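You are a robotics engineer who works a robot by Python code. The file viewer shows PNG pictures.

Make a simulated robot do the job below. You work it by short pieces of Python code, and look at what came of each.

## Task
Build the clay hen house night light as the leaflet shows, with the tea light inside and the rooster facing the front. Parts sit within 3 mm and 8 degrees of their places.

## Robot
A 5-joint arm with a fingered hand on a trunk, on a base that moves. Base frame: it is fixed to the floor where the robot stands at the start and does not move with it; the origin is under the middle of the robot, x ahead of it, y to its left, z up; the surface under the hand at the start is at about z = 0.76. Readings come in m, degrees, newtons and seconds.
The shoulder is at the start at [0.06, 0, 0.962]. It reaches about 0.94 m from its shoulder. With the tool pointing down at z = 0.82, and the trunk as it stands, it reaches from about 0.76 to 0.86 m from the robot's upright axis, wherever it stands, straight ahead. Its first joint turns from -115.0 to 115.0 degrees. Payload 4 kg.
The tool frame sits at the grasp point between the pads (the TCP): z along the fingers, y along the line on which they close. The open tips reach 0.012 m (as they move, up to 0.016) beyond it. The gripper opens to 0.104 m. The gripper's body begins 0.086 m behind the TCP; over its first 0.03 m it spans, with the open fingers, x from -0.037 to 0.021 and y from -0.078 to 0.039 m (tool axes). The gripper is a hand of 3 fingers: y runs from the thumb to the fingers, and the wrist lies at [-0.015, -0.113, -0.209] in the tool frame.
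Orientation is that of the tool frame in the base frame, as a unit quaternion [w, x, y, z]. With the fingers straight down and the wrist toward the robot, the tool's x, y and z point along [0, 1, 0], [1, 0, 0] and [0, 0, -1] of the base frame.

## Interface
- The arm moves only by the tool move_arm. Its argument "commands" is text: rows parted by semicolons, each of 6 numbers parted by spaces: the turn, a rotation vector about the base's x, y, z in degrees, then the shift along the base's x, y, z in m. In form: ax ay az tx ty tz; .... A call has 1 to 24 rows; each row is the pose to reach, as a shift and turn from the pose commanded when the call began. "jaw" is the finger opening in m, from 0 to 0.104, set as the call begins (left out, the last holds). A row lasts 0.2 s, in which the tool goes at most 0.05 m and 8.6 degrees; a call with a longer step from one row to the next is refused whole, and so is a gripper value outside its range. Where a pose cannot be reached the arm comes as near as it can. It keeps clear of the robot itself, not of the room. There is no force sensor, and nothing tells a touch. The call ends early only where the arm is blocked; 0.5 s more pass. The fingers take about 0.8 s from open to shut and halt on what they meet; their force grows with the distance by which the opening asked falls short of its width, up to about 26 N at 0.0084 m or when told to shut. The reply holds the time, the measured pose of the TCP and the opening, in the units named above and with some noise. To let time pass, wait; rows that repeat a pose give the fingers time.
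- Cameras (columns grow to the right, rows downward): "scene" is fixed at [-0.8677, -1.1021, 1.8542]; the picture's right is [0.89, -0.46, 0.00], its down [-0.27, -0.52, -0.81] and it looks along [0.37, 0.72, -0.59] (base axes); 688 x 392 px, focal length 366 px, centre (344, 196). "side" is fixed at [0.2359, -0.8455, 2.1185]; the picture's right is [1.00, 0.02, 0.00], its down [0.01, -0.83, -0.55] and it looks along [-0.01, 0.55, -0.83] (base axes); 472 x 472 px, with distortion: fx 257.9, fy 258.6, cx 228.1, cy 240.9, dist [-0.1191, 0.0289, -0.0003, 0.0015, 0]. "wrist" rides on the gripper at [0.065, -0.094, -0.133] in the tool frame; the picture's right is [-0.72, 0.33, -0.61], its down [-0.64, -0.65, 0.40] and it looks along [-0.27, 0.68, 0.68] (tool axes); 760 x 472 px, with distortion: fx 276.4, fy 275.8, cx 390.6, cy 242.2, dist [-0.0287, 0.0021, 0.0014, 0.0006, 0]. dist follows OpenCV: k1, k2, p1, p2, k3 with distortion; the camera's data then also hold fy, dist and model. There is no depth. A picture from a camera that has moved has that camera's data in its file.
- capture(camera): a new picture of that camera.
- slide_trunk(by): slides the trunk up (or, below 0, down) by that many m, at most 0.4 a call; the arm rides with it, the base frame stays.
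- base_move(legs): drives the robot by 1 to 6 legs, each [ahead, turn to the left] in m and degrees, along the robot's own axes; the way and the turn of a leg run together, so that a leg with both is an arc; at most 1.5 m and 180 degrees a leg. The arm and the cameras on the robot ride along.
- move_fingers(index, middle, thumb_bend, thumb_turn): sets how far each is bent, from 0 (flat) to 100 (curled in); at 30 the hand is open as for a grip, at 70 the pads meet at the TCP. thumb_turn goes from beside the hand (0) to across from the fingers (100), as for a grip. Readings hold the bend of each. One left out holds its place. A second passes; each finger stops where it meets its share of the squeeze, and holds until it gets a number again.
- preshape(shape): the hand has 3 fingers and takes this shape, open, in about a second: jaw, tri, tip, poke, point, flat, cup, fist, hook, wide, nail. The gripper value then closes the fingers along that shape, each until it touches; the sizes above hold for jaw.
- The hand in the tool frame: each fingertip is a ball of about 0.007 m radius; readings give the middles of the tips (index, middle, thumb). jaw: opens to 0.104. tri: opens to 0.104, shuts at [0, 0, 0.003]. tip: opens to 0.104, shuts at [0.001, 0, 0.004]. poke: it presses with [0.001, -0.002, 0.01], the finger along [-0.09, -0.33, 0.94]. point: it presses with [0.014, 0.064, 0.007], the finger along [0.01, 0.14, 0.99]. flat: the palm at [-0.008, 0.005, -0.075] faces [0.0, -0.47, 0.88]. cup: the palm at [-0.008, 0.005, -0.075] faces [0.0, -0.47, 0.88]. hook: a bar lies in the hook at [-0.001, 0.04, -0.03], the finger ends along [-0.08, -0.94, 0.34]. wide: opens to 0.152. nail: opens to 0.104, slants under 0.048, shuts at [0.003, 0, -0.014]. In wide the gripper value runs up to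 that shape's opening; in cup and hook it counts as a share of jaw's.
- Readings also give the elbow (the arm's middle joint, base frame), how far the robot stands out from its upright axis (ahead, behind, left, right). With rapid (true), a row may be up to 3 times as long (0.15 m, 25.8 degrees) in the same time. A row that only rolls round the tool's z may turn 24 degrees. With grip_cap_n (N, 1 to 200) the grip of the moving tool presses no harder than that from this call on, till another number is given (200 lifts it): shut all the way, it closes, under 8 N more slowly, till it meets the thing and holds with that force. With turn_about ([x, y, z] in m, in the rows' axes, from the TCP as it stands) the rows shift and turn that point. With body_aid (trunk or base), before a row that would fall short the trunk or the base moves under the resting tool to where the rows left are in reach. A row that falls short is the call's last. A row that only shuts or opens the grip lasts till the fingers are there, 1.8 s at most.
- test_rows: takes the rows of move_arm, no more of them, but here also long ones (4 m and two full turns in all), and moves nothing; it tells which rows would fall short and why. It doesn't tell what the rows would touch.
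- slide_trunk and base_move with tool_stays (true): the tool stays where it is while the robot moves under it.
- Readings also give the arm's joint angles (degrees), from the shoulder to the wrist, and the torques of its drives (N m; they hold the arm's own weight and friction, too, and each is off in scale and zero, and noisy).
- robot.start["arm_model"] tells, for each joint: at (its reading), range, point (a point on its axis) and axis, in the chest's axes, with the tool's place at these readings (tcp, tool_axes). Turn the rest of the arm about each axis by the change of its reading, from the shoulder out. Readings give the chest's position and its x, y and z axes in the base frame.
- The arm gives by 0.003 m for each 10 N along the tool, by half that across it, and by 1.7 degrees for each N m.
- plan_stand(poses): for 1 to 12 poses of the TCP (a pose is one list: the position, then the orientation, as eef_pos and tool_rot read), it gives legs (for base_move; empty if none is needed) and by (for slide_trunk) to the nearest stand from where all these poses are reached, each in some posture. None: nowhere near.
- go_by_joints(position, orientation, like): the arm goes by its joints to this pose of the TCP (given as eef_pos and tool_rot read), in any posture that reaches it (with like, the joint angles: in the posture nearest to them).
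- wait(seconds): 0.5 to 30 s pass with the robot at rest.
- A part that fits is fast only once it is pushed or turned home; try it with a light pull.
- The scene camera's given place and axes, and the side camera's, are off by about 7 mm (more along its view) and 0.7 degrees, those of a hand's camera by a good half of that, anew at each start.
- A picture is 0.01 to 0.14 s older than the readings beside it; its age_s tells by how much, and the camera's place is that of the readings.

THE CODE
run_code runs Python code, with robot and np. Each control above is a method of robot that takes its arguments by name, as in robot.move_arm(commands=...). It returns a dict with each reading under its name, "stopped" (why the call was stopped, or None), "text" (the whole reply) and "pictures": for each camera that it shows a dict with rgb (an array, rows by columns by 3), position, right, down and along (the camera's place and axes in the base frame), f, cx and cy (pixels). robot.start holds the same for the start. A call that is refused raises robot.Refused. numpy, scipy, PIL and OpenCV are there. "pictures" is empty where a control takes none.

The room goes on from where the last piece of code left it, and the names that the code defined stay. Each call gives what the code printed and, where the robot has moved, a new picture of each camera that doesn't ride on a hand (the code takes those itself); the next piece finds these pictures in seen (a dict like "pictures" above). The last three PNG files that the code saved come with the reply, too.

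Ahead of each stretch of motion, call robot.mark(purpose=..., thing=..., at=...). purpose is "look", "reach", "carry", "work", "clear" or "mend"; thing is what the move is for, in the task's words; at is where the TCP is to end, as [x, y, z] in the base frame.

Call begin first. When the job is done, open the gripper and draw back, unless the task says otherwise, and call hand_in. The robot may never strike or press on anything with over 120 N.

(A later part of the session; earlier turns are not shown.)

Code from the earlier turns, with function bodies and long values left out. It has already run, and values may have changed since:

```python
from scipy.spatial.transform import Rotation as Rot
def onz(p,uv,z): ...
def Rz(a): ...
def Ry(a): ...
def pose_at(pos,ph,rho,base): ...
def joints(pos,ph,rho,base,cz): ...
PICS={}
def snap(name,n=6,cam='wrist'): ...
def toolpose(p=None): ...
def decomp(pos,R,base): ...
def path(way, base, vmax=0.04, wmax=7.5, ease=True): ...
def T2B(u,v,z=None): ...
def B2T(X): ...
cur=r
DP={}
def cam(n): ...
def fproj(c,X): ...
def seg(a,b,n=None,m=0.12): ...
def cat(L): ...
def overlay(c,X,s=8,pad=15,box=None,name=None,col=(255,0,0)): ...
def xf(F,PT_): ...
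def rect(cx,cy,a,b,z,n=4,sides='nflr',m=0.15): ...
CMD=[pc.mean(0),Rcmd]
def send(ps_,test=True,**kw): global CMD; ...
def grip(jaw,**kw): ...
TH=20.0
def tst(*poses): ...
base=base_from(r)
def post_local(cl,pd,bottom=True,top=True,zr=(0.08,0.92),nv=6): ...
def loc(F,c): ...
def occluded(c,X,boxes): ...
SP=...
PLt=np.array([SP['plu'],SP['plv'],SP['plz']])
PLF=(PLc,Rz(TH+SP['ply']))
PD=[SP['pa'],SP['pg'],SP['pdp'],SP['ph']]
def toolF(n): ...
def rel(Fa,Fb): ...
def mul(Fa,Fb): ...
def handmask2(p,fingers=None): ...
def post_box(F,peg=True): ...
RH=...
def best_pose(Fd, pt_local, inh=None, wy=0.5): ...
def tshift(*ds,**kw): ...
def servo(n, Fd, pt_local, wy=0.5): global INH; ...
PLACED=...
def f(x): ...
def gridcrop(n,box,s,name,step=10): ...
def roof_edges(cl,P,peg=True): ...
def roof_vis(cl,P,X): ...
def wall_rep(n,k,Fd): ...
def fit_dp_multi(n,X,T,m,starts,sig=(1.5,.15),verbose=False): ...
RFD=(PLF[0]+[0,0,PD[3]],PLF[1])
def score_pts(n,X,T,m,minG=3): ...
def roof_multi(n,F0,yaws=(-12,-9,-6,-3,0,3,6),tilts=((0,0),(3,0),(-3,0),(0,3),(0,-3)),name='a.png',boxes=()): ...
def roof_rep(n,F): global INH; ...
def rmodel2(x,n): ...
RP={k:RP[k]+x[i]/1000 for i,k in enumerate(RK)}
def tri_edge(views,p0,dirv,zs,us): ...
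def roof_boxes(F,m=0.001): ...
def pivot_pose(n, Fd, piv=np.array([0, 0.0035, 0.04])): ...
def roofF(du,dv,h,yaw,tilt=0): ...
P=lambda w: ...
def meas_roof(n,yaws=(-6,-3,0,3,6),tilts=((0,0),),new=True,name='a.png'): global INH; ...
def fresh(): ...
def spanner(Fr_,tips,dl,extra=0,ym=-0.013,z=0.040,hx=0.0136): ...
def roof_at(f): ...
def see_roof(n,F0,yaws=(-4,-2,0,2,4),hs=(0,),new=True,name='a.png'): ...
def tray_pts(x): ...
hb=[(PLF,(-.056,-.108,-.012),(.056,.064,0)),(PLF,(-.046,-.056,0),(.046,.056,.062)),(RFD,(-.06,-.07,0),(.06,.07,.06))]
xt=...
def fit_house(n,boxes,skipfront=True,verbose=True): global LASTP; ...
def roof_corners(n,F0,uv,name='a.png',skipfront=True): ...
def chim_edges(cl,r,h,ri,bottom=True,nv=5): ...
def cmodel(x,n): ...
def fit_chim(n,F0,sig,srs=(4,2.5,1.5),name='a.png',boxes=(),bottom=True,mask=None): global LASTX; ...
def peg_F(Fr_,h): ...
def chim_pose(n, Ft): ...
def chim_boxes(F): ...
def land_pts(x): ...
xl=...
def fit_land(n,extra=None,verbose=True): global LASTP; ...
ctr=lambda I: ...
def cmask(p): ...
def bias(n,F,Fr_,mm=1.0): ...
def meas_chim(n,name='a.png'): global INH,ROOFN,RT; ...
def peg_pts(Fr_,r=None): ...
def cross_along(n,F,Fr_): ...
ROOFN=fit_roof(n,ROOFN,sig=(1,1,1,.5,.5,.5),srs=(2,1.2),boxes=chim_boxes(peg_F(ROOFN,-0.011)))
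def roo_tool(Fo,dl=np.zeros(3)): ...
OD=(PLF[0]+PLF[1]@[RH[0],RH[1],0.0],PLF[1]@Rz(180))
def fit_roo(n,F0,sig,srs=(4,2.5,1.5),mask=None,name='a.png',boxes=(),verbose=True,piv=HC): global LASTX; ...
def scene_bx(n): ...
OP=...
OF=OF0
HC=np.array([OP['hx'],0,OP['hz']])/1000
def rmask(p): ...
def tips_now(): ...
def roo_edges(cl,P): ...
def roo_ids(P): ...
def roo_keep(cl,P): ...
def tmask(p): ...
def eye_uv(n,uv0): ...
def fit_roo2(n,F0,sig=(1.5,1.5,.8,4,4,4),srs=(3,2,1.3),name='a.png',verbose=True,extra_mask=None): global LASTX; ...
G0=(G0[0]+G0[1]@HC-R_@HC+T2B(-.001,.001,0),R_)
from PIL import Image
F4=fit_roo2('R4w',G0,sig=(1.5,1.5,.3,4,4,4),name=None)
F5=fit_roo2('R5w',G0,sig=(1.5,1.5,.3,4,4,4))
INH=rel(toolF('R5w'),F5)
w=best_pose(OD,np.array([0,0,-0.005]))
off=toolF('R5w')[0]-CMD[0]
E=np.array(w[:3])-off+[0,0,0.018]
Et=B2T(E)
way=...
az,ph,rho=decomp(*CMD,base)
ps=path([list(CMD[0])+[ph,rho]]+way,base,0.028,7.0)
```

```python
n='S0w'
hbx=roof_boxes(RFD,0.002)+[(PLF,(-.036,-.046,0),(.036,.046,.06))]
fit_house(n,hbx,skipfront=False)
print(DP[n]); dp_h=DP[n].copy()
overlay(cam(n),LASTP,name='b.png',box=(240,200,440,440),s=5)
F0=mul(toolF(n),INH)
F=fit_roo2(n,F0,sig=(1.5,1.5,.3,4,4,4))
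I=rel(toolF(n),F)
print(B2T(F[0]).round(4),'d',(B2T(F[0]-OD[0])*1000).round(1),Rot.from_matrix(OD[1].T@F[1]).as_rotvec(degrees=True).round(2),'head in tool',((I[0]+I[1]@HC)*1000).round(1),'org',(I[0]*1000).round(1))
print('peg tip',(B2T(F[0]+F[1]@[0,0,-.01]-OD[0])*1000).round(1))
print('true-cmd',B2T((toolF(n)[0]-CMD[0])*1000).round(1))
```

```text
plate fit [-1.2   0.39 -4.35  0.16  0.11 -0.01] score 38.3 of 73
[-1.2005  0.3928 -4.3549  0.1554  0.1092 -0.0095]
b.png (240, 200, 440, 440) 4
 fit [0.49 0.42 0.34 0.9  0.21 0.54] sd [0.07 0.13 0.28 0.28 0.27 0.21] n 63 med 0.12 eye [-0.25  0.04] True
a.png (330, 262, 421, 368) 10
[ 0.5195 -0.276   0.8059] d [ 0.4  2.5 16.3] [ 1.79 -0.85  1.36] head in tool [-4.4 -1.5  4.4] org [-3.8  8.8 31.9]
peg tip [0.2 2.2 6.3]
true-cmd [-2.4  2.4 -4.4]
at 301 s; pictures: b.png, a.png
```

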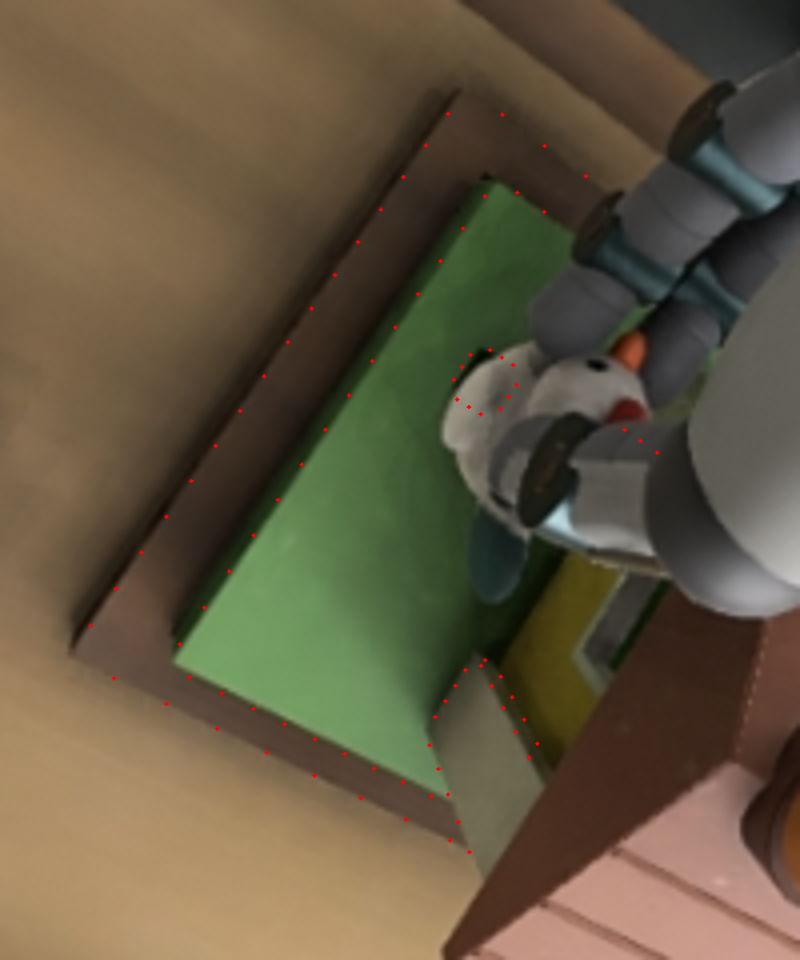

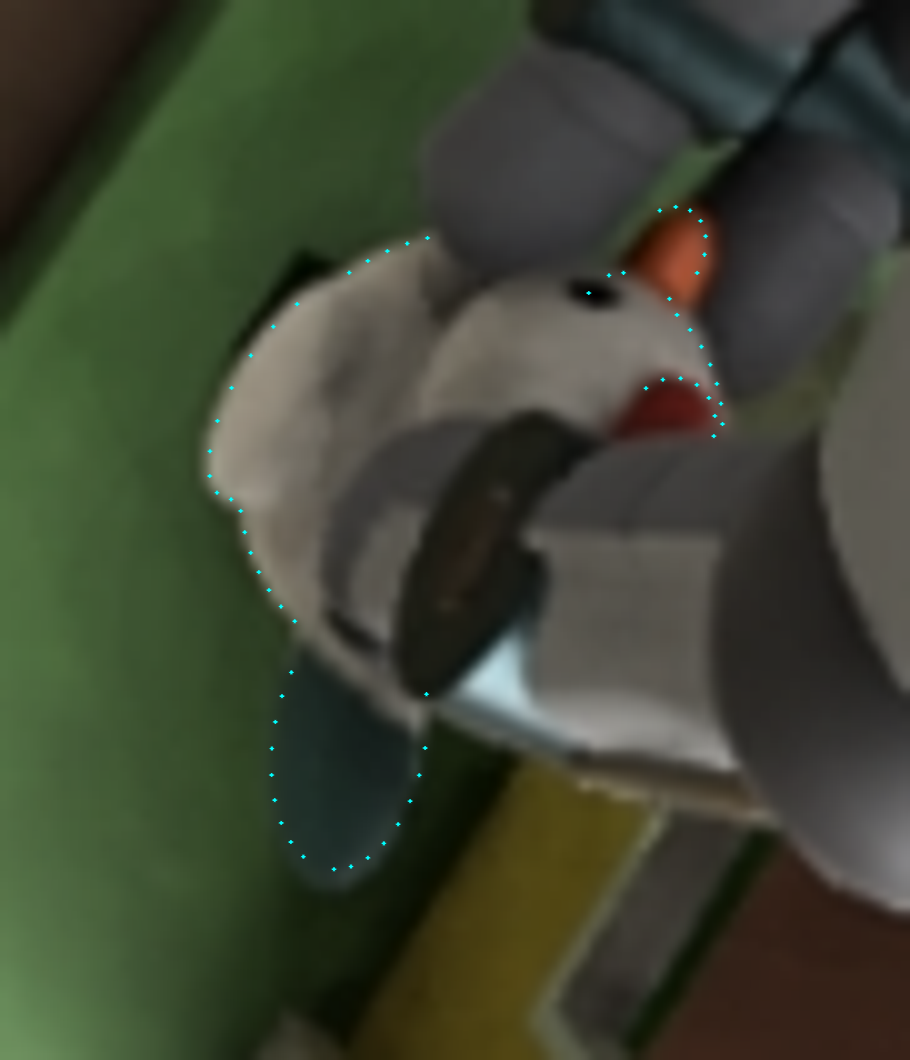

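```python
def rep(n,F):
    print(' org',(B2T(F[0]-OD[0])*1000).round(1),'rot',Rot.from_matrix(OD[1].T@F[1]).as_rotvec(degrees=True).round(2),'peg tip',(B2T(F[0]+F[1]@[0,0,-.01]-OD[0])*1000).round(1),'true-cmd',B2T((toolF(n)[0]-CMD[0])*1000).round(1))
INH=I
fit_land(n); dp_l=DP[n].copy(); rep(n,mul(toolF(n),INH))
overlay(cam(n),LASTP,name='a.png',box=(0,0,760,472),s=2)
# hole corner as seen
for nm,dp in(('land',dp_l),('house',dp_h)):
    DP[n]=dp; c=cam(n)
    print(nm,(B2T(onz(c,(330+30.3-.5,262+25.0-.5),OD[0][2])-OD[0])*1000).round(1))
print(RH)
for k in ['Q6w','Q7w','Q8w','R0w','R1w','R2w','R3w','R4w']: print(k,DP[k].round(1), (toolF(k)[0]-np.array(PICS[k]['reading']['eef_pos'])).round(4))
```

```text
plate fit [-1.56  0.11 -0.05 -0.    0.04 -0.03] score 26.8 of 29
 org [-0.   2.3 20.6] rot [ 1.97 -0.83  1.34] peg tip [-0.2  2.  10.6] true-cmd [-2.8  2.3 -0.1]
a.png (0, 0, 760, 472) 1
land [[-5.5 -3.5  0. ]]
house [[-5.2 -4.6  0. ]]
[-0.0199 -0.0851  0.0058]
Q6w [-0.9 -0.  -1.6 -0.1  0.  -0.1] [-0.0002  0.0005 -0.0023]
Q7w [-0.9 -0.9 -0.5 -0.1 -0.1 -0. ] [ 0.0005 -0.0001 -0.0016]
Q8w [-1.5  1.2 -1.5  0.   0.1 -0.1] [-0.0008  0.0001 -0.0025]
R0w [-2.3 -1.1 -1.4  0.  -0.1 -0.1] [-0.0014 -0.0014 -0.0008]
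R1w [-2.1 -0.9 -0.3 -0.  -0.  -0.1] [-0.0026 -0.0014 -0.0026]
R2w [-2.2 -0.3 -1.4  0.  -0.1 -0.1] [-0.0025 -0.0015 -0.0029]
R3w [-2.4 -1.1 -1.5 -0.  -0.1 -0.1] [-0.0013 -0.0013 -0.0019]
R4w [-2.4 -1.1 -1.5 -0.  -0.1 -0.1] [-0.0013 -0.0013 -0.0019]
at 301 s; pictures: a.png
```

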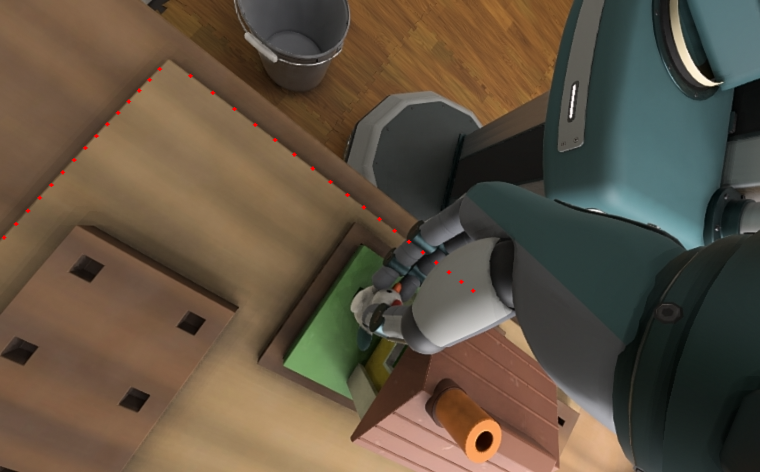

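```python
print(SP, PLt, xt)
gridcrop('S0w',(345,275,375,305),30,'a.png',step=5)
```

```text
{'plu': np.float64(0.539055386279056), 'plv': np.float64(-0.19347570931781083), 'plz': np.float64(0.7896185837477927), 'ply': np.float64(0.019677990584035143), 'ha': np.float64(0.036081556270892025), 'hb': np.float64(0.045992996789040216), 'hs': np.float64(0.006666670629703559), 'pw': np.float64(0.05479605968678266), 'pl': np.float64(0.06265143314982208), 'pr': np.float64(0.10669339180227139), 'rz': np.float64(0.785108702447755), 'pa': np.float64(0.008843333228960987), 'pg': np.float64(0.0038942164467328047), 'pdp': np.float64(0.00395562691532174), 'ph': np.float64(0.061448379063629814), 'ru': np.float64(0.585), 'rv': np.float64(-0.3517), 'eb': np.float64(0.3933710749657791), 'Au': np.float64(0.5994809389808731), 'Av': np.float64(-0.3707075107965009), 'Ay': np.float64(0.29573341612306814), 'Bu': np.float64(0.5995029166605985), 'Bv': np.float64(-0.44079335275540926), 'By': np.float64(0.17158894696065538), 'Cu': np.float64(0.6595254247779194), 'Cv': np.float64(-0.3707139896668639), 'Cy': np.float64(0.046117417266944606), 'Du': np.float64(0.6595807559181032), 'Dv': np.float64(-0.44070601316714847), 'Dy': np.float64(-0.07419690777777642)} [ 0.5391 -0.1935  0.7896] [ 0.47    0.6081 -0.3126 -0.1155  0.7702]
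a.png S0w (345, 275, 375, 305) 30
at 301 s; pictures: a.png
```

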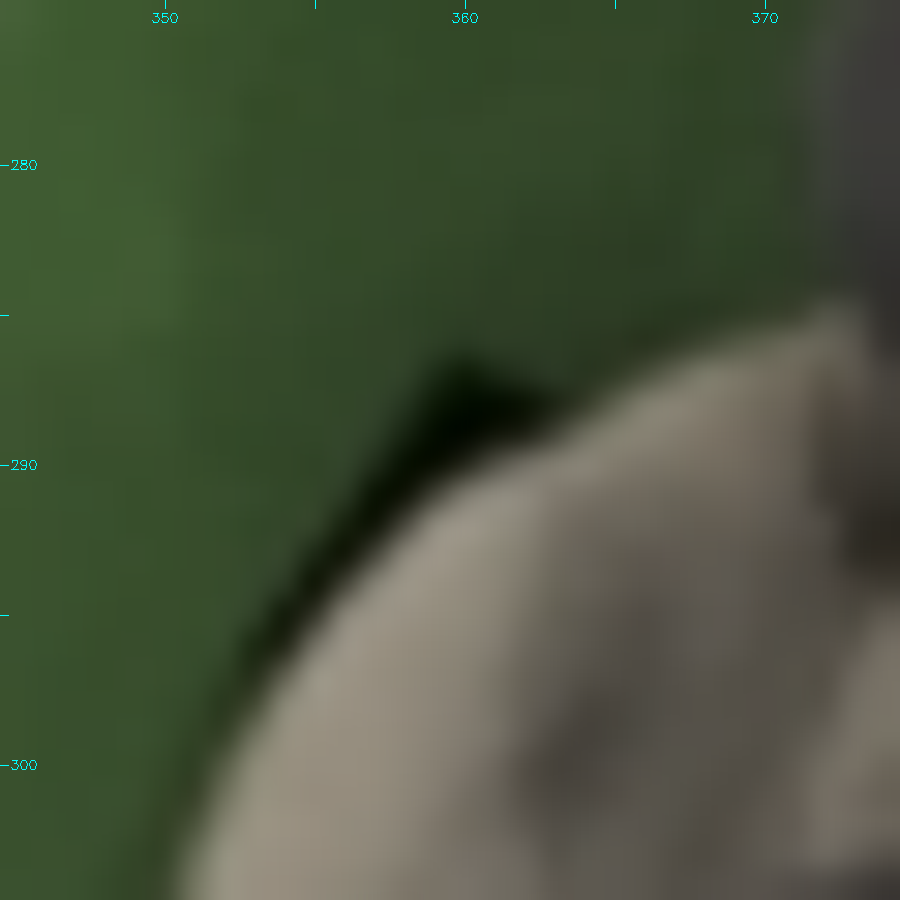

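```python
def fit_all(n,useroof=True,userack=True,verbose=True,extra_boxes=()):
    global LASTP
    DP[n]=np.zeros(6); c=cam(n); S=SP; w_,l,r=S['pw'],S['pl'],S['pr']
    Fr=mul(toolF(n),INH); rb=[(Fr,(-.026,-.017,-.0),(.022,.017,.045))]+list(extra_boxes)
    L=[seg((w_,l,0),(w_,-r,0),24,.03),seg((-w_,-r,0),(w_,-r,0),14,.04),seg((-w_,l,0),(-w_,-r,0),24,.03)]
    X,T=cat([xf(PLF,cat(L))]+[xf(F,post_local(loc(F,c),PD,nv=7)) for F in PLACED.values()])
    k=~occluded(c,X,hbx[:-1]+[(PLF,(-.032,-.042,0),(.032,.042,.06))]+rb+[(F,(-.005,-.005,0),(.005,.005,.06)) for F in PLACED.values()])
    low=X[:,2]<PLt[2]+1e-4; k&=~(low&occluded(c,X,[post_box(F,False) for F in PLACED.values()]))
    parts=[(X[k],T[k])]
    Xt,Tt=tray_pts(xt); k=~occluded(c,Xt,hbx+hb[:2]+rb); parts.append((Xt[k],Tt[k]))
    Xl,Tl=land_pts(xl); k=~occluded(c,Xl,hbx+hb[:2]+rb); parts.append((Xl[k],Tl[k]))
    if userack:
        for q in 'ABCD':
            parts.append(xf((T2B(S[q+'u'],S[q+'v'],S['rz']),Rz(TH)),rect(0,0,S['hs'],S['hs'],0,3,m=.25)))
    if useroof:
        cl=loc(ROOFN,c); X,T=roof_edges(cl,RP); k=roof_vis(cl,RP,X); parts.append(xf(ROOFN,(X[k],T[k])))
    X,T=cat(parts); m=handmask2(PICS[n],True); t=toolpose(PICS[n])[0]
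    st=[np.zeros(3)]+[np.array(v,float) for v in([-1.5,0,0],[-1.5,0,-2],[-1.5,0,-4],[0,2,-2],[0,-2,-2],[0,0,2])]
    fit_dp_multi(n,X,T,m,st,verbose=verbose)
    uv=fproj(cam(n),X); ok=(uv[:,0]>0)&(uv[:,0]<759)&(uv[:,1]>0)&(uv[:,1]<471); LASTP=X[ok][m[uv[ok,1].astype(int),uv[ok,0].astype(int)]==0]
for ur,uk in((False,False),(False,True),(True,False),(True,True)):
    fit_all(n,ur,uk); rep(n,mul(toolF(n),INH)); c=cam(n)
    print('  hole corner',(B2T(onz(c,(359.7,285.7),OD[0][2])-OD[0])*1000).round(1),'edge',(B2T(onz(c,[(356.6,290),(354.3,293.5)],OD[0][2])-OD[0])*1000).round(1)[:,1])
overlay(cam(n),LASTP,name='a.png',box=(0,200,600,472),s=3)
```

```text
plate fit [-1.38 -0.22 -2.61 -0.36  0.08 -0.12] score 65.0 of 106
 org [-0.1  1.7 18. ] rot [ 2.29 -1.01  1.26] peg tip [-0.3  1.3  8. ] true-cmd [-2.7  1.9 -2.7]
  hole corner [[-6.1 -5.4  0. ]] edge [-5.6 -5.6]
 plate fit [-1.29 -0.83 -0.3  -0.57 -0.22  0.09] score 71.9 of 123
 org [-0.1  1.  20.3] rot [ 2.59 -0.79  1.46] peg tip [-0.2  0.6 10.3] true-cmd [-2.9  1.3 -0.4]
  hole corner [[-6.  -5.6  0. ]] edge [-5.7 -5.7]
 plate fit [-1.3  -1.47 -0.23  0.4   0.17 -0.02] score 87.2 of 171
 org [-0.3  1.  20.4] rot [ 1.54 -0.82  1.35] peg tip [-0.5  0.7 10.4] true-cmd [-3.1  0.7 -0.3]
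  hole corner [[-6.3 -5.2  0. ]] edge [-5.4 -5.4]
 plate fit [-1.58 -0.84 -0.92 -0.4  -0.51 -0.02] score 101.3 of 185
 org [-0.2  1.1 19.7] rot [ 2.54 -0.47  1.34] peg tip [-0.3  0.7  9.8] true-cmd [-3.1  1.4 -1. ]
  hole corner [[-6.  -5.6  0. ]] edge [-5.8 -5.8]
a.png (0, 200, 600, 472) 2
at 301 s; pictures: a.png
```

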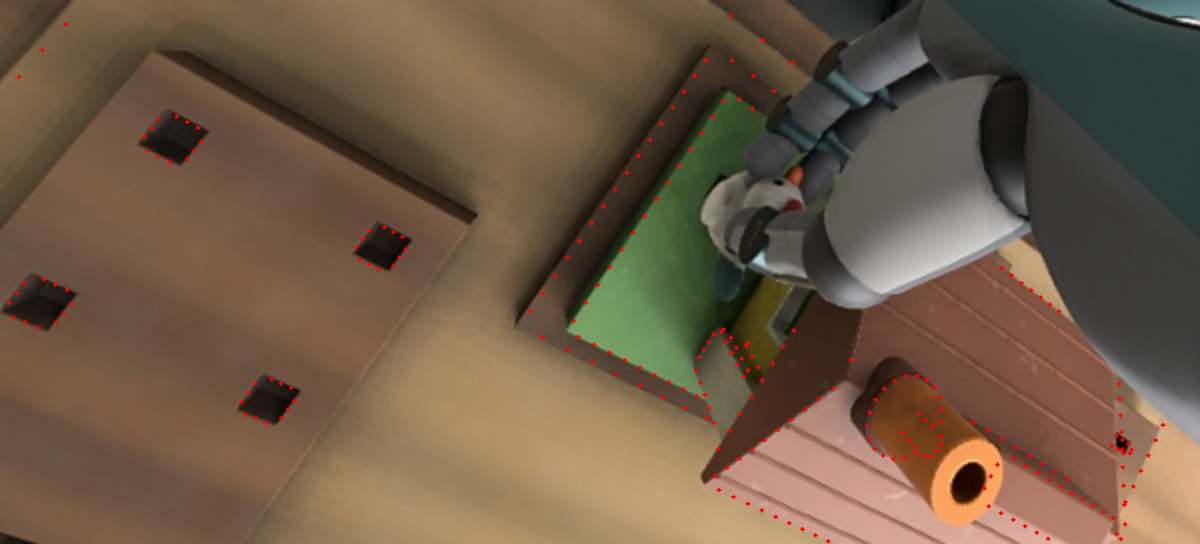

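```python
Fd=(OD[0]+T2B(-0.0002,-0.0005,0.0125),OD[1])
wv=servo(n,Fd,[0,0,-0.008])
print(B2T((np.array(wv[:3])-CMD[0])*1000).round(2),wv[3:])
wv[3]=93.3; wv[4]=min(wv[4],170.0)
# keep the peg point where wanted with these angles
Fn=mul(toolF(n),INH); inh=rel(CMD,Fn); pl=inh[0]+inh[1]@np.array([0,0,-.008]); tgt=Fd[0]+Fd[1]@np.array([0,0,-.008]); pos=np.array(wv[:3])
for i in range(3): R_=pose_at(pos,wv[3],wv[4],base)[0]; pos=tgt-R_@pl
print(B2T((pos-CMD[0])*1000).round(2))
mid=pos+[0,0,0.003]
send([(mid,pose_at(mid,wv[3],wv[4],base)[0]),(pos,R_)])
n='S1w'; snap(n,3)
fit_all(n); F=fit_roo2(n,mul(toolF(n),INH),sig=(1.5,1.5,.3,4,4,4)); rep(n,F)
I=rel(toolF(n),F); print('head in tool',((I[0]+I[1]@HC)*1000).round(1),'org',(I[0]*1000).round(1))
```

```text
rest of turn [-2.49  0.72  0.76] joints [-54.  11. 122.  50. 169.]
[ 0.18 -1.2  -7.23] [np.float64(93.71699043334498), np.float64(169.05616915503862)]
[-0.1  -1.12 -7.27]
t 301.5 pos [0.5761, -0.091, 0.8331] q [-0.232, 0.759, -0.584, 0.17] w 0.0151 bend [66.0, 65.0, 64.0, 100.0] J [-53.9, 10.8, 0.0, 122.7, 0.0, 50.1, 169.2] tau [0.21, -10.44, -0.45, -8.17, 0.02, 0.13, 0.02] base [0.1325, -0.0655, -49.6] chest [0.1307, -0.0663, 0.9619]  
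 rows 2 meas-cmd mm [-2.8  0.8 -1.3] [-1.1 -0.  -1.4] deg [-0.04  0.33  0.1 ] tips [[0.0057, 0.0117, 0.0032], [-0.0107, 0.0146, 0.0034], [-0.0002, -0.0139, 0.002]]
 plate fit [-0.61 -0.93  0.12 -0.33 -0.3   0.11] score 91.0 of 163
 fit [ 0.03 -0.03  0.23  0.1  -0.05  0.06] sd [0.07 0.13 0.28 0.31 0.28 0.25] n 64 med 0.17 eye [-0.2   0.06] True
a.png (330, 262, 421, 368) 10
 org [-0.5 -0.3 12.6] rot [ 2.27 -0.62  1.  ] peg tip [-0.6 -0.7  2.6] true-cmd [-3.3  1.1 -1.1]
head in tool [-4.4 -1.6  4.2] org [-3.8  8.6 31.7]
at 302 s; pictures: scene, side, a.png
```

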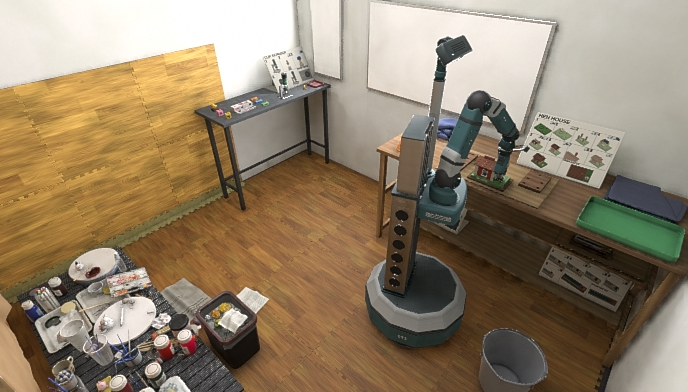

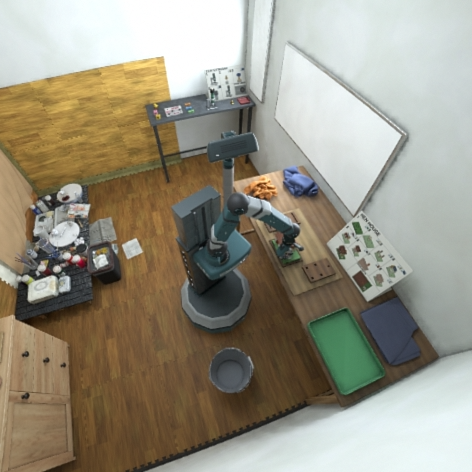

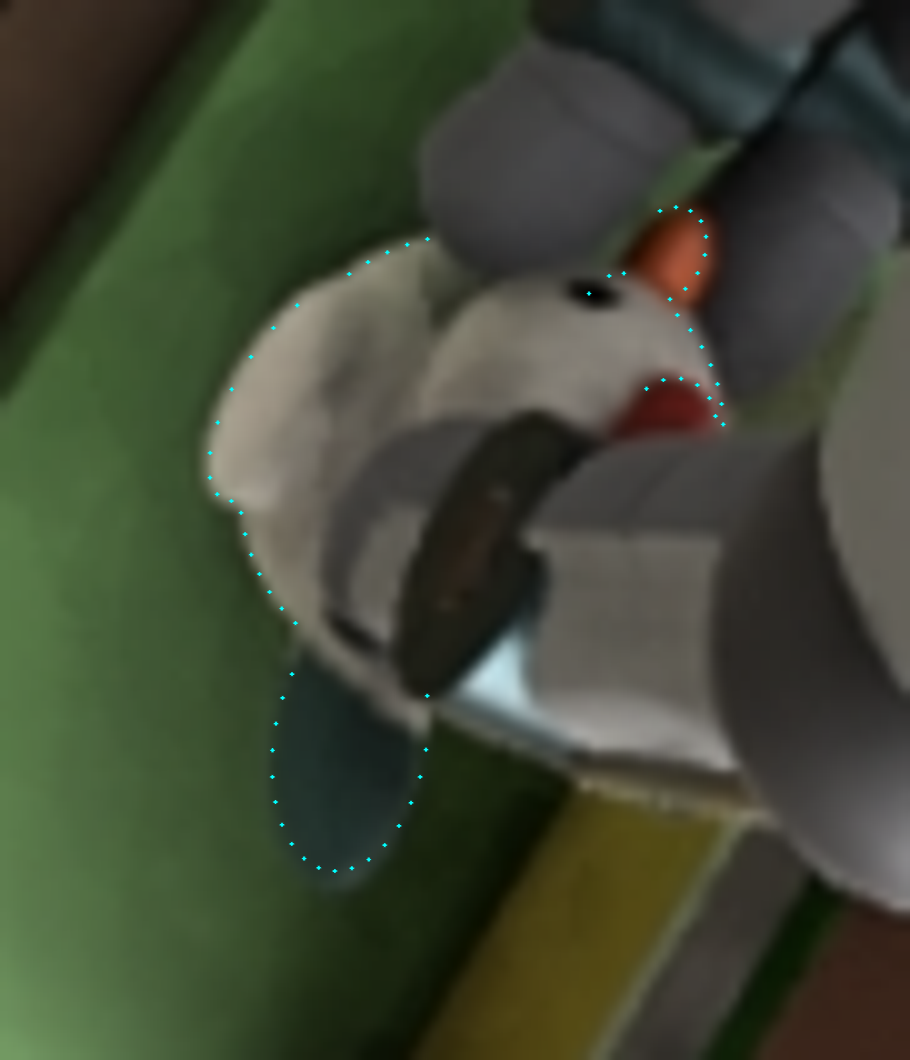

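```python
INH=I
tshift([0.35,0.15,-2.5],[0.4,0.2,-5.5])
def meas(n):
    snap(n,3); fit_all(n); F=fit_roo2(n,mul(toolF(n),INH),sig=(1.5,1.5,1.0,4,4,4)); rep(n,F)
    I=rel(toolF(n),F); print('head in tool',((I[0]+I[1]@HC)*1000).round(1),'org',(I[0]*1000).round(1)); return F,I
n='S2w'; F,I=meas(n)
```

```text
t 302.2 pos [0.5769, -0.0914, 0.8286] q [-0.232, 0.759, -0.584, 0.17] w 0.0151 bend [66.0, 65.0, 64.0, 100.0] J [-53.8, 11.5, 0.0, 122.7, 0.0, 49.4, 169.1] tau [0.8, -10.5, -0.2, -8.21, -0.06, -0.05, 0.07] base [0.1325, -0.0655, -49.6] chest [0.1307, -0.0663, 0.9619]  
 rows 2 meas-cmd mm [-0.6  1.2 -0.7] [-0.7 -0.7 -0.4] deg [0.01 0.53 0.05] tips [[0.0057, 0.0117, 0.0032], [-0.0107, 0.0146, 0.0034], [-0.0002, -0.0139, 0.002]]
 plate fit [-2.1  -1.97 -0.41  0.2  -0.48 -0.26] score 78.6 of 165
 fit [ 0.01 -0.26  0.78  0.08  1.31 -0.8 ] sd [0.08 0.23 0.55 0.33 0.31 0.23] n 66 med 0.15 eye [-0.08 -0.06] True
a.png (330, 262, 421, 368) 10
 org [-0.1 -0.8  7.8] rot [ 1.17 -1.64 -0.16] peg tip [-0.4 -1.  -2.2] true-cmd [-2.8  0.2 -1.1]
head in tool [-4.1 -2.   3.5] org [-3.6  8.8 30.8]
at 302 s; pictures: scene, side, a.png
```

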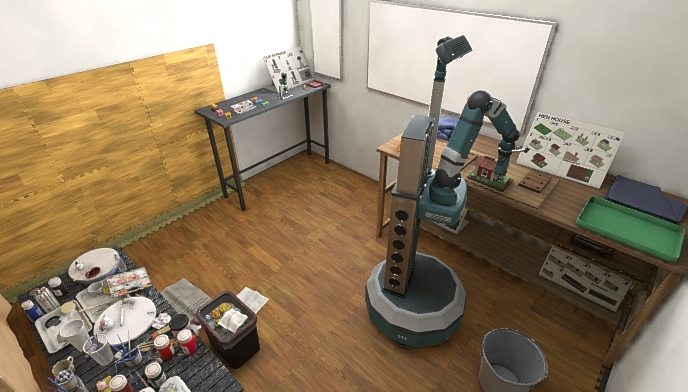

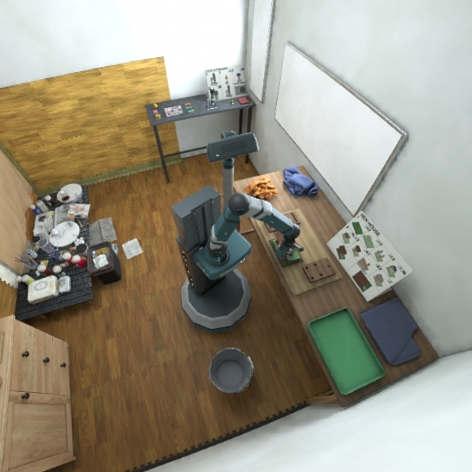

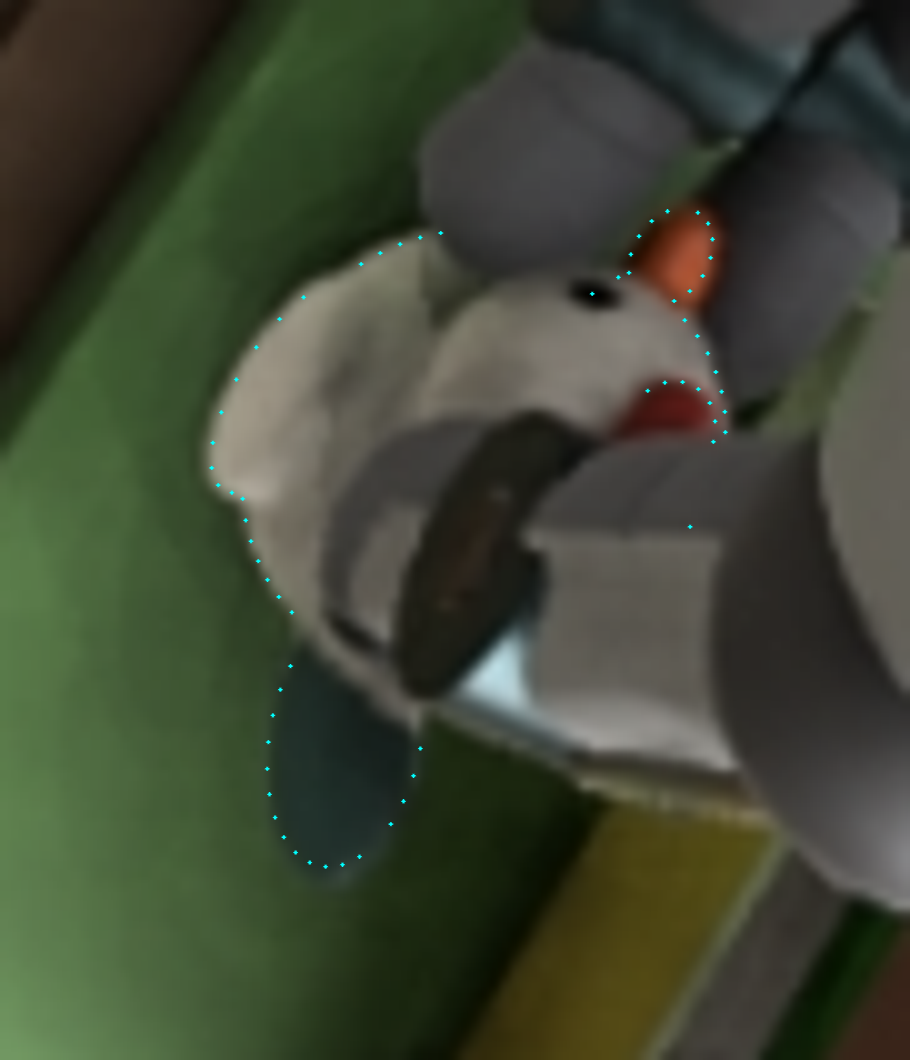

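```python
tshift([-0.5,0.1,-2.0],[-0.5,0.1,-4.5])
n='S3w'; F,I=meas(n)
```

```text
t 303.0 pos [0.5752, -0.0887, 0.8241] q [-0.232, 0.759, -0.584, 0.17] w 0.0151 bend [66.0, 65.0, 64.0, 100.0] J [-53.9, 11.9, 0.0, 123.1, 0.0, 48.6, 169.2] tau [0.51, -9.79, -0.53, -8.45, 0.0, 0.08, -0.01] base [0.1325, -0.0655, -49.6] chest [0.1306, -0.0664, 0.9619]  
 rows 2 meas-cmd mm [-0.6  2.3 -1.5] [-1.8  2.  -0.4] deg [-0.08  0.36  0.07] tips [[0.0057, 0.0117, 0.0032], [-0.0107, 0.0146, 0.0034], [-0.0002, -0.0139, 0.002]]
 plate fit [-2.35 -2.49  1.08  0.44 -0.09 -0.17] score 80.6 of 159
 fit [ 0.13 -0.13  0.28  0.04  0.62 -1.09] sd [0.08 0.23 0.56 0.31 0.3  0.25] n 63 med 0.16 eye [-0.18  0.01] True
a.png (330, 262, 421, 368) 10
 org [-0.4  0.   3.5] rot [ 1.23 -1.17 -0.33] peg tip [-0.6 -0.2 -6.4] true-cmd [-2.9  0.9 -0.4]
head in tool [-4.2 -1.8  4. ] org [-3.6  8.7 31.4]
at 303 s; pictures: scene, side, a.png
```

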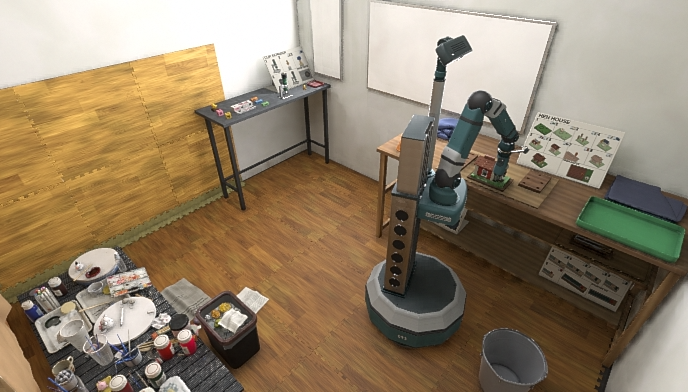

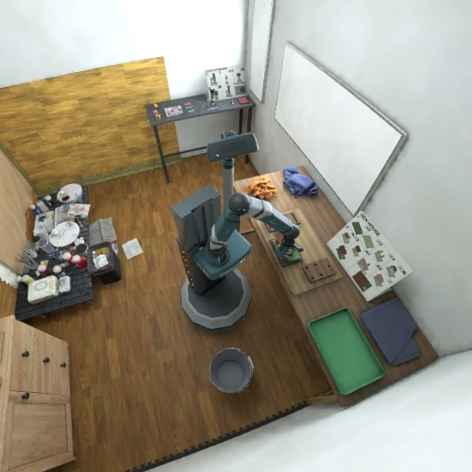

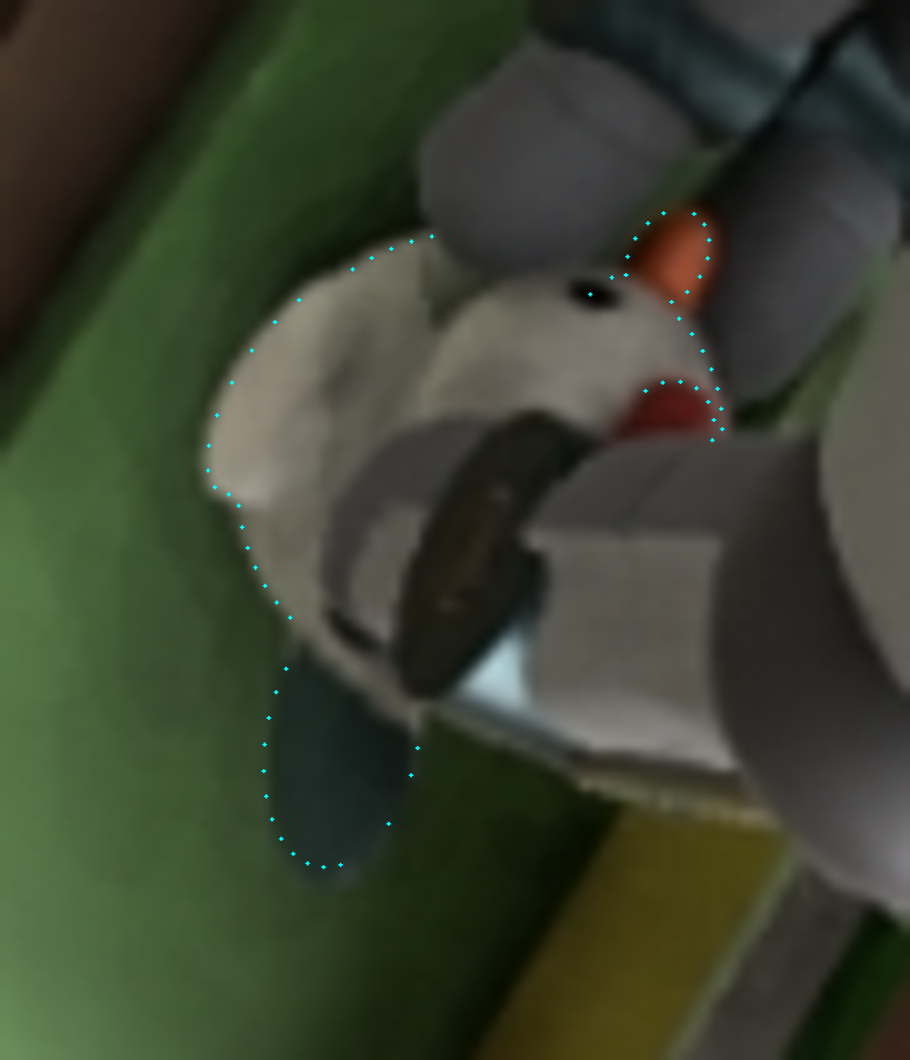

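```python
tshift([0,0,-2.0],[0,0,-3.8])
n='S4w'; F,I=meas(n)
```

```text
t 303.8 pos [0.5751, -0.0912, 0.8226] q [-0.232, 0.759, -0.584, 0.171] w 0.0144 bend [67.0, 65.0, 64.0, 100.0] J [-53.7, 12.1, 0.0, 123.4, 0.0, 48.1, 169.0] tau [0.36, -9.13, -0.33, -6.25, 0.05, 0.09, 0.1] base [0.1325, -0.0656, -49.6] chest [0.1304, -0.0664, 0.962]  
 rows 2 meas-cmd mm [-1.4  0.8  0.3] [-1.9 -0.5  1.9] deg [0.03 0.32 0.13] tips [[0.0059, 0.011, 0.0039], [-0.0115, 0.0137, 0.0028], [0.0022, -0.0141, 0.0026]]
 plate fit [-1.83 -2.21  0.36  0.35 -0.2  -0.28] score 78.5 of 157
 fit [ 0.15  0.16  0.65  2.41  0.23 -1.09] sd [0.08 0.22 0.53 0.27 0.29 0.25] n 65 med 0.14 eye [-0.13 -0.04] True
a.png (330, 263, 422, 368) 10
 org [-0.2  0.3  1.4] rot [-0.82  0.16 -0.38] peg tip [-0.2  0.4 -8.6] true-cmd [-3.5 -0.2  0.7]
head in tool [-4.5 -2.1  3.8] org [-5.   7.9 31.3]
at 304 s; pictures: scene, side, a.png
```

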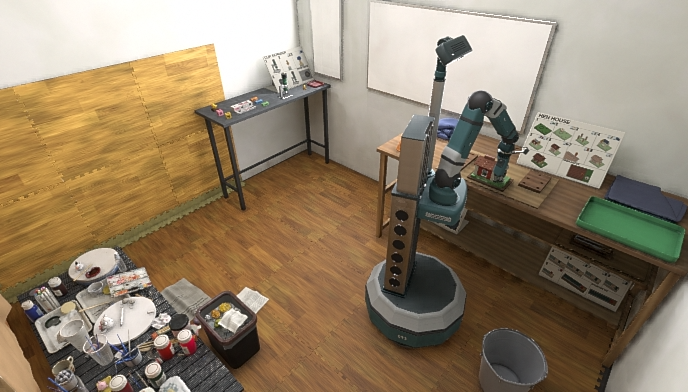

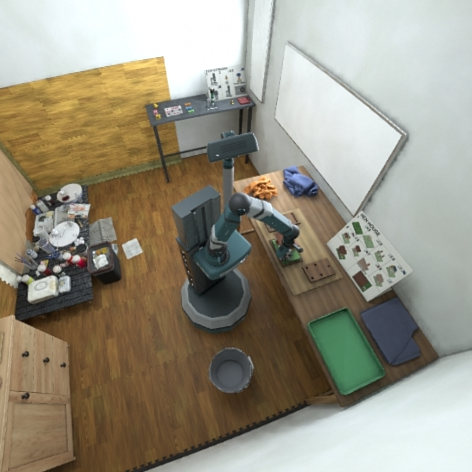

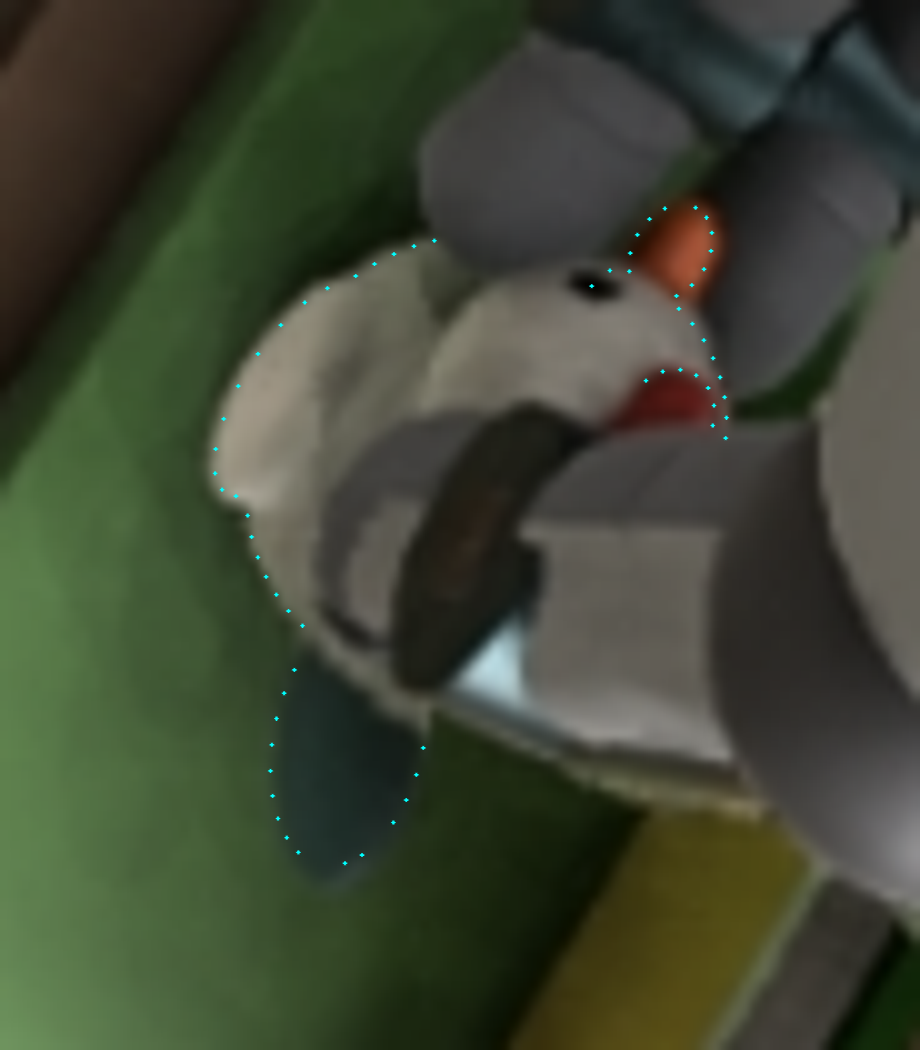

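```python
ROON=F; O=OP
def ell_pts(c,ax,tilt=0):
    th,ph_=np.meshgrid(np.linspace(0,np.pi,25),np.linspace(0,2*np.pi,48)); p=np.c_[(np.sin(th)*np.cos(ph_)).ravel(),(np.sin(th)*np.sin(ph_)).ravel(),np.cos(th).ravel()]*ax
    return p@Ry(tilt).T+c
parts={'body':ell_pts([0,0,O['bz']],[O['bx'],O['by'],O['bh']]),'head':ell_pts([O['hx'],0,O['hz']],[O['hr']]*3),'tail':ell_pts([O['tx'],0,O['tz']],[O['ta'],O['tb'],O['tc']],O['tt']),
 'comb':np.vstack([ell_pts([O['cx']+i*O['cs'],0,O['cz']],[O['ca'],O['cb'],O['cc']]) for i in(-1,0,1)]),'beak':ell_pts([O['kx'],0,O['kz']],[O['ka'],O['kb'],O['kb']])}
TL=rel(F,toolF(n))
print('tool in rooster',(TL[0]*1000).round(1))
def clr(jaw,d):
    h=jaw*500; tp=np.array([[6,7+h,4],[-11,7+h,4],[0,-8-h,3]])@TL[1].T+TL[0]*1000+d
    return [min((round(np.linalg.norm(v-t,axis=1).min()-7,1),k) for k,v in parts.items()) for t in tp],tp
for jaw in(.022,.026,.030,.034,.038):
    print(jaw,clr(jaw,np.zeros(3))[1].round(1).tolist())
    for z in(-1.5,2,5,9,14): print('   ',z,[(float(a),b) for a,b in clr(jaw,np.array([0,0,z]))[0]])
```

```text
tool in rooster [11.2  4.2 30.5]
0.022 [[24.4, 9.0, 17.1], [23.0, -7.9, 17.2], [-6.3, 5.6, 38.5]]
    -1.5 [(4.0, 'body'), (2.3, 'body'), (-0.3, 'head')]
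    2 [(3.4, 'beak'), (2.2, 'beak'), (1.7, 'comb')]
    5 [(1.7, 'beak'), (0.3, 'beak'), (2.0, 'comb')]
    9 [(0.6, 'beak'), (-1.0, 'beak'), (3.1, 'comb')]
    14 [(1.3, 'beak'), (-0.1, 'beak'), (5.8, 'comb')]
0.026 [[26.0, 8.9, 16.0], [24.6, -8.0, 16.1], [-7.9, 5.8, 39.6]]
    -1.5 [(5.4, 'body'), (3.7, 'body'), (1.6, 'head')]
    2 [(4.6, 'beak'), (3.5, 'beak'), (3.2, 'comb')]
    5 [(2.8, 'beak'), (1.6, 'beak'), (3.6, 'comb')]
    9 [(1.4, 'beak'), (-0.0, 'beak'), (5.0, 'comb')]
    14 [(1.5, 'beak'), (0.2, 'beak'), (7.7, 'comb')]
0.03 [[27.7, 8.8, 14.9], [26.3, -8.2, 15.0], [-9.6, 5.9, 40.7]]
    -1.5 [(6.8, 'body'), (5.3, 'body'), (3.2, 'tail')]
    2 [(6.0, 'beak'), (5.0, 'beak'), (4.8, 'comb')]
    5 [(4.1, 'beak'), (3.0, 'beak'), (5.4, 'comb')]
    9 [(2.5, 'beak'), (1.2, 'beak'), (6.8, 'comb')]
    14 [(2.1, 'beak'), (0.8, 'beak'), (9.6, 'comb')]
0.034 [[29.3, 8.6, 13.8], [27.9, -8.3, 13.9], [-11.2, 6.1, 41.8]]
    -1.5 [(8.3, 'body'), (6.9, 'body'), (3.1, 'tail')]
    2 [(7.5, 'beak'), (6.6, 'beak'), (5.8, 'tail')]
    5 [(5.6, 'beak'), (4.6, 'beak'), (7.2, 'comb')]
    9 [(3.7, 'beak'), (2.6, 'beak'), (8.7, 'comb')]
    14 [(3.0, 'beak'), (1.8, 'beak'), (11.5, 'comb')]
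0.038 [[31.0, 8.5, 12.7], [29.6, -8.5, 12.8], [-12.9, 6.2, 42.9]]
    -1.5 [(10.0, 'body'), (8.6, 'body'), (3.2, 'tail')]
    2 [(9.0, 'beak'), (8.2, 'beak'), (6.0, 'tail')]
    5 [(7.1, 'beak'), (6.3, 'beak'), (8.6, 'tail')]
    9 [(5.2, 'beak'), (4.2, 'beak'), (10.7, 'comb')]
    14 [(4.1, 'beak'), (3.0, 'beak'), (13.4, 'comb')]
at 304 s; pictures: none, as the robot has not moved
```

```python
az,ph,rho=decomp(*CMD,base); p0=CMD[0].copy()
ds=[(-0.3,0,7),(-1.0,0,20),(-3,-1.5,42),(-10,-6,75),(-20,-12,105),(-25,-15,120)]
ps=[]
for d in ds:
    p=p0+T2B(*(np.array(d)/1000)); ps.append((p,pose_at(p,ph,rho,base)[0]))
print(tst(*ps)); print(joints(ps[-1][0],ph,rho,base,cur['chest position'][2]))
assert tst(*ps).startswith('every row')
robot.mark(purpose='clear',thing='rooster',at=list(ps[-1][0]))
grip(0.040,grip_cap_n=200)
send(ps)
n='S5w'; snap(n,4)
Image.fromarray(PICS[n]['rgb']).resize((1520,944),Image.LANCZOS).save('a.png')
```

```text
every row is in reach
[-50.5979  -1.0873 117.4837  66.9015 169.0056]
t 305.0 pos [0.5757, -0.0905, 0.8211] q [-0.232, 0.759, -0.584, 0.171] w 0.0398 bend [55.0, 55.0, 55.0, 100.0] J [-53.8, 12.3, 0.0, 123.3, 0.0, 48.0, 169.1] tau [0.19, -9.69, -0.27, -7.57, 0.06, 0.07, 0.15] base [0.1325, -0.0655, -49.6] chest [0.1307, -0.0664, 0.9619]  
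 rows 1 meas-cmd mm [-1.9  0.3 -0.1] [-1.3  0.2  0.4] deg [-0.03  0.44  0.13] tips [[0.0059, 0.0263, 0.0039], [-0.0105, 0.027, 0.0031], [-0.0001, -0.0286, 0.0036]]
t 306.6 pos [0.558, -0.1126, 0.9396] q [-0.228, 0.741, -0.605, 0.18] w 0.0403 bend [54.0, 55.0, 55.0, 100.0] J [-50.7, -1.5, 0.0, 118.1, 0.0, 66.7, 169.3] tau [0.14, -7.33, -0.36, -9.91, 0.01, 0.17, 0.17] base [0.1325, -0.0655, -49.6] chest [0.1308, -0.0664, 0.9619]  
 rows 6 meas-cmd mm [-1.8  2.3 -1.4] [-0.7  0.8 -1.1] deg [-0.01  0.06 -0.03] tips [[0.0059, 0.0263, 0.0039], [-0.0105, 0.027, 0.0031], [-0.0001, -0.0286, 0.0036]]
at 307 s; pictures: scene, side, a.png
```

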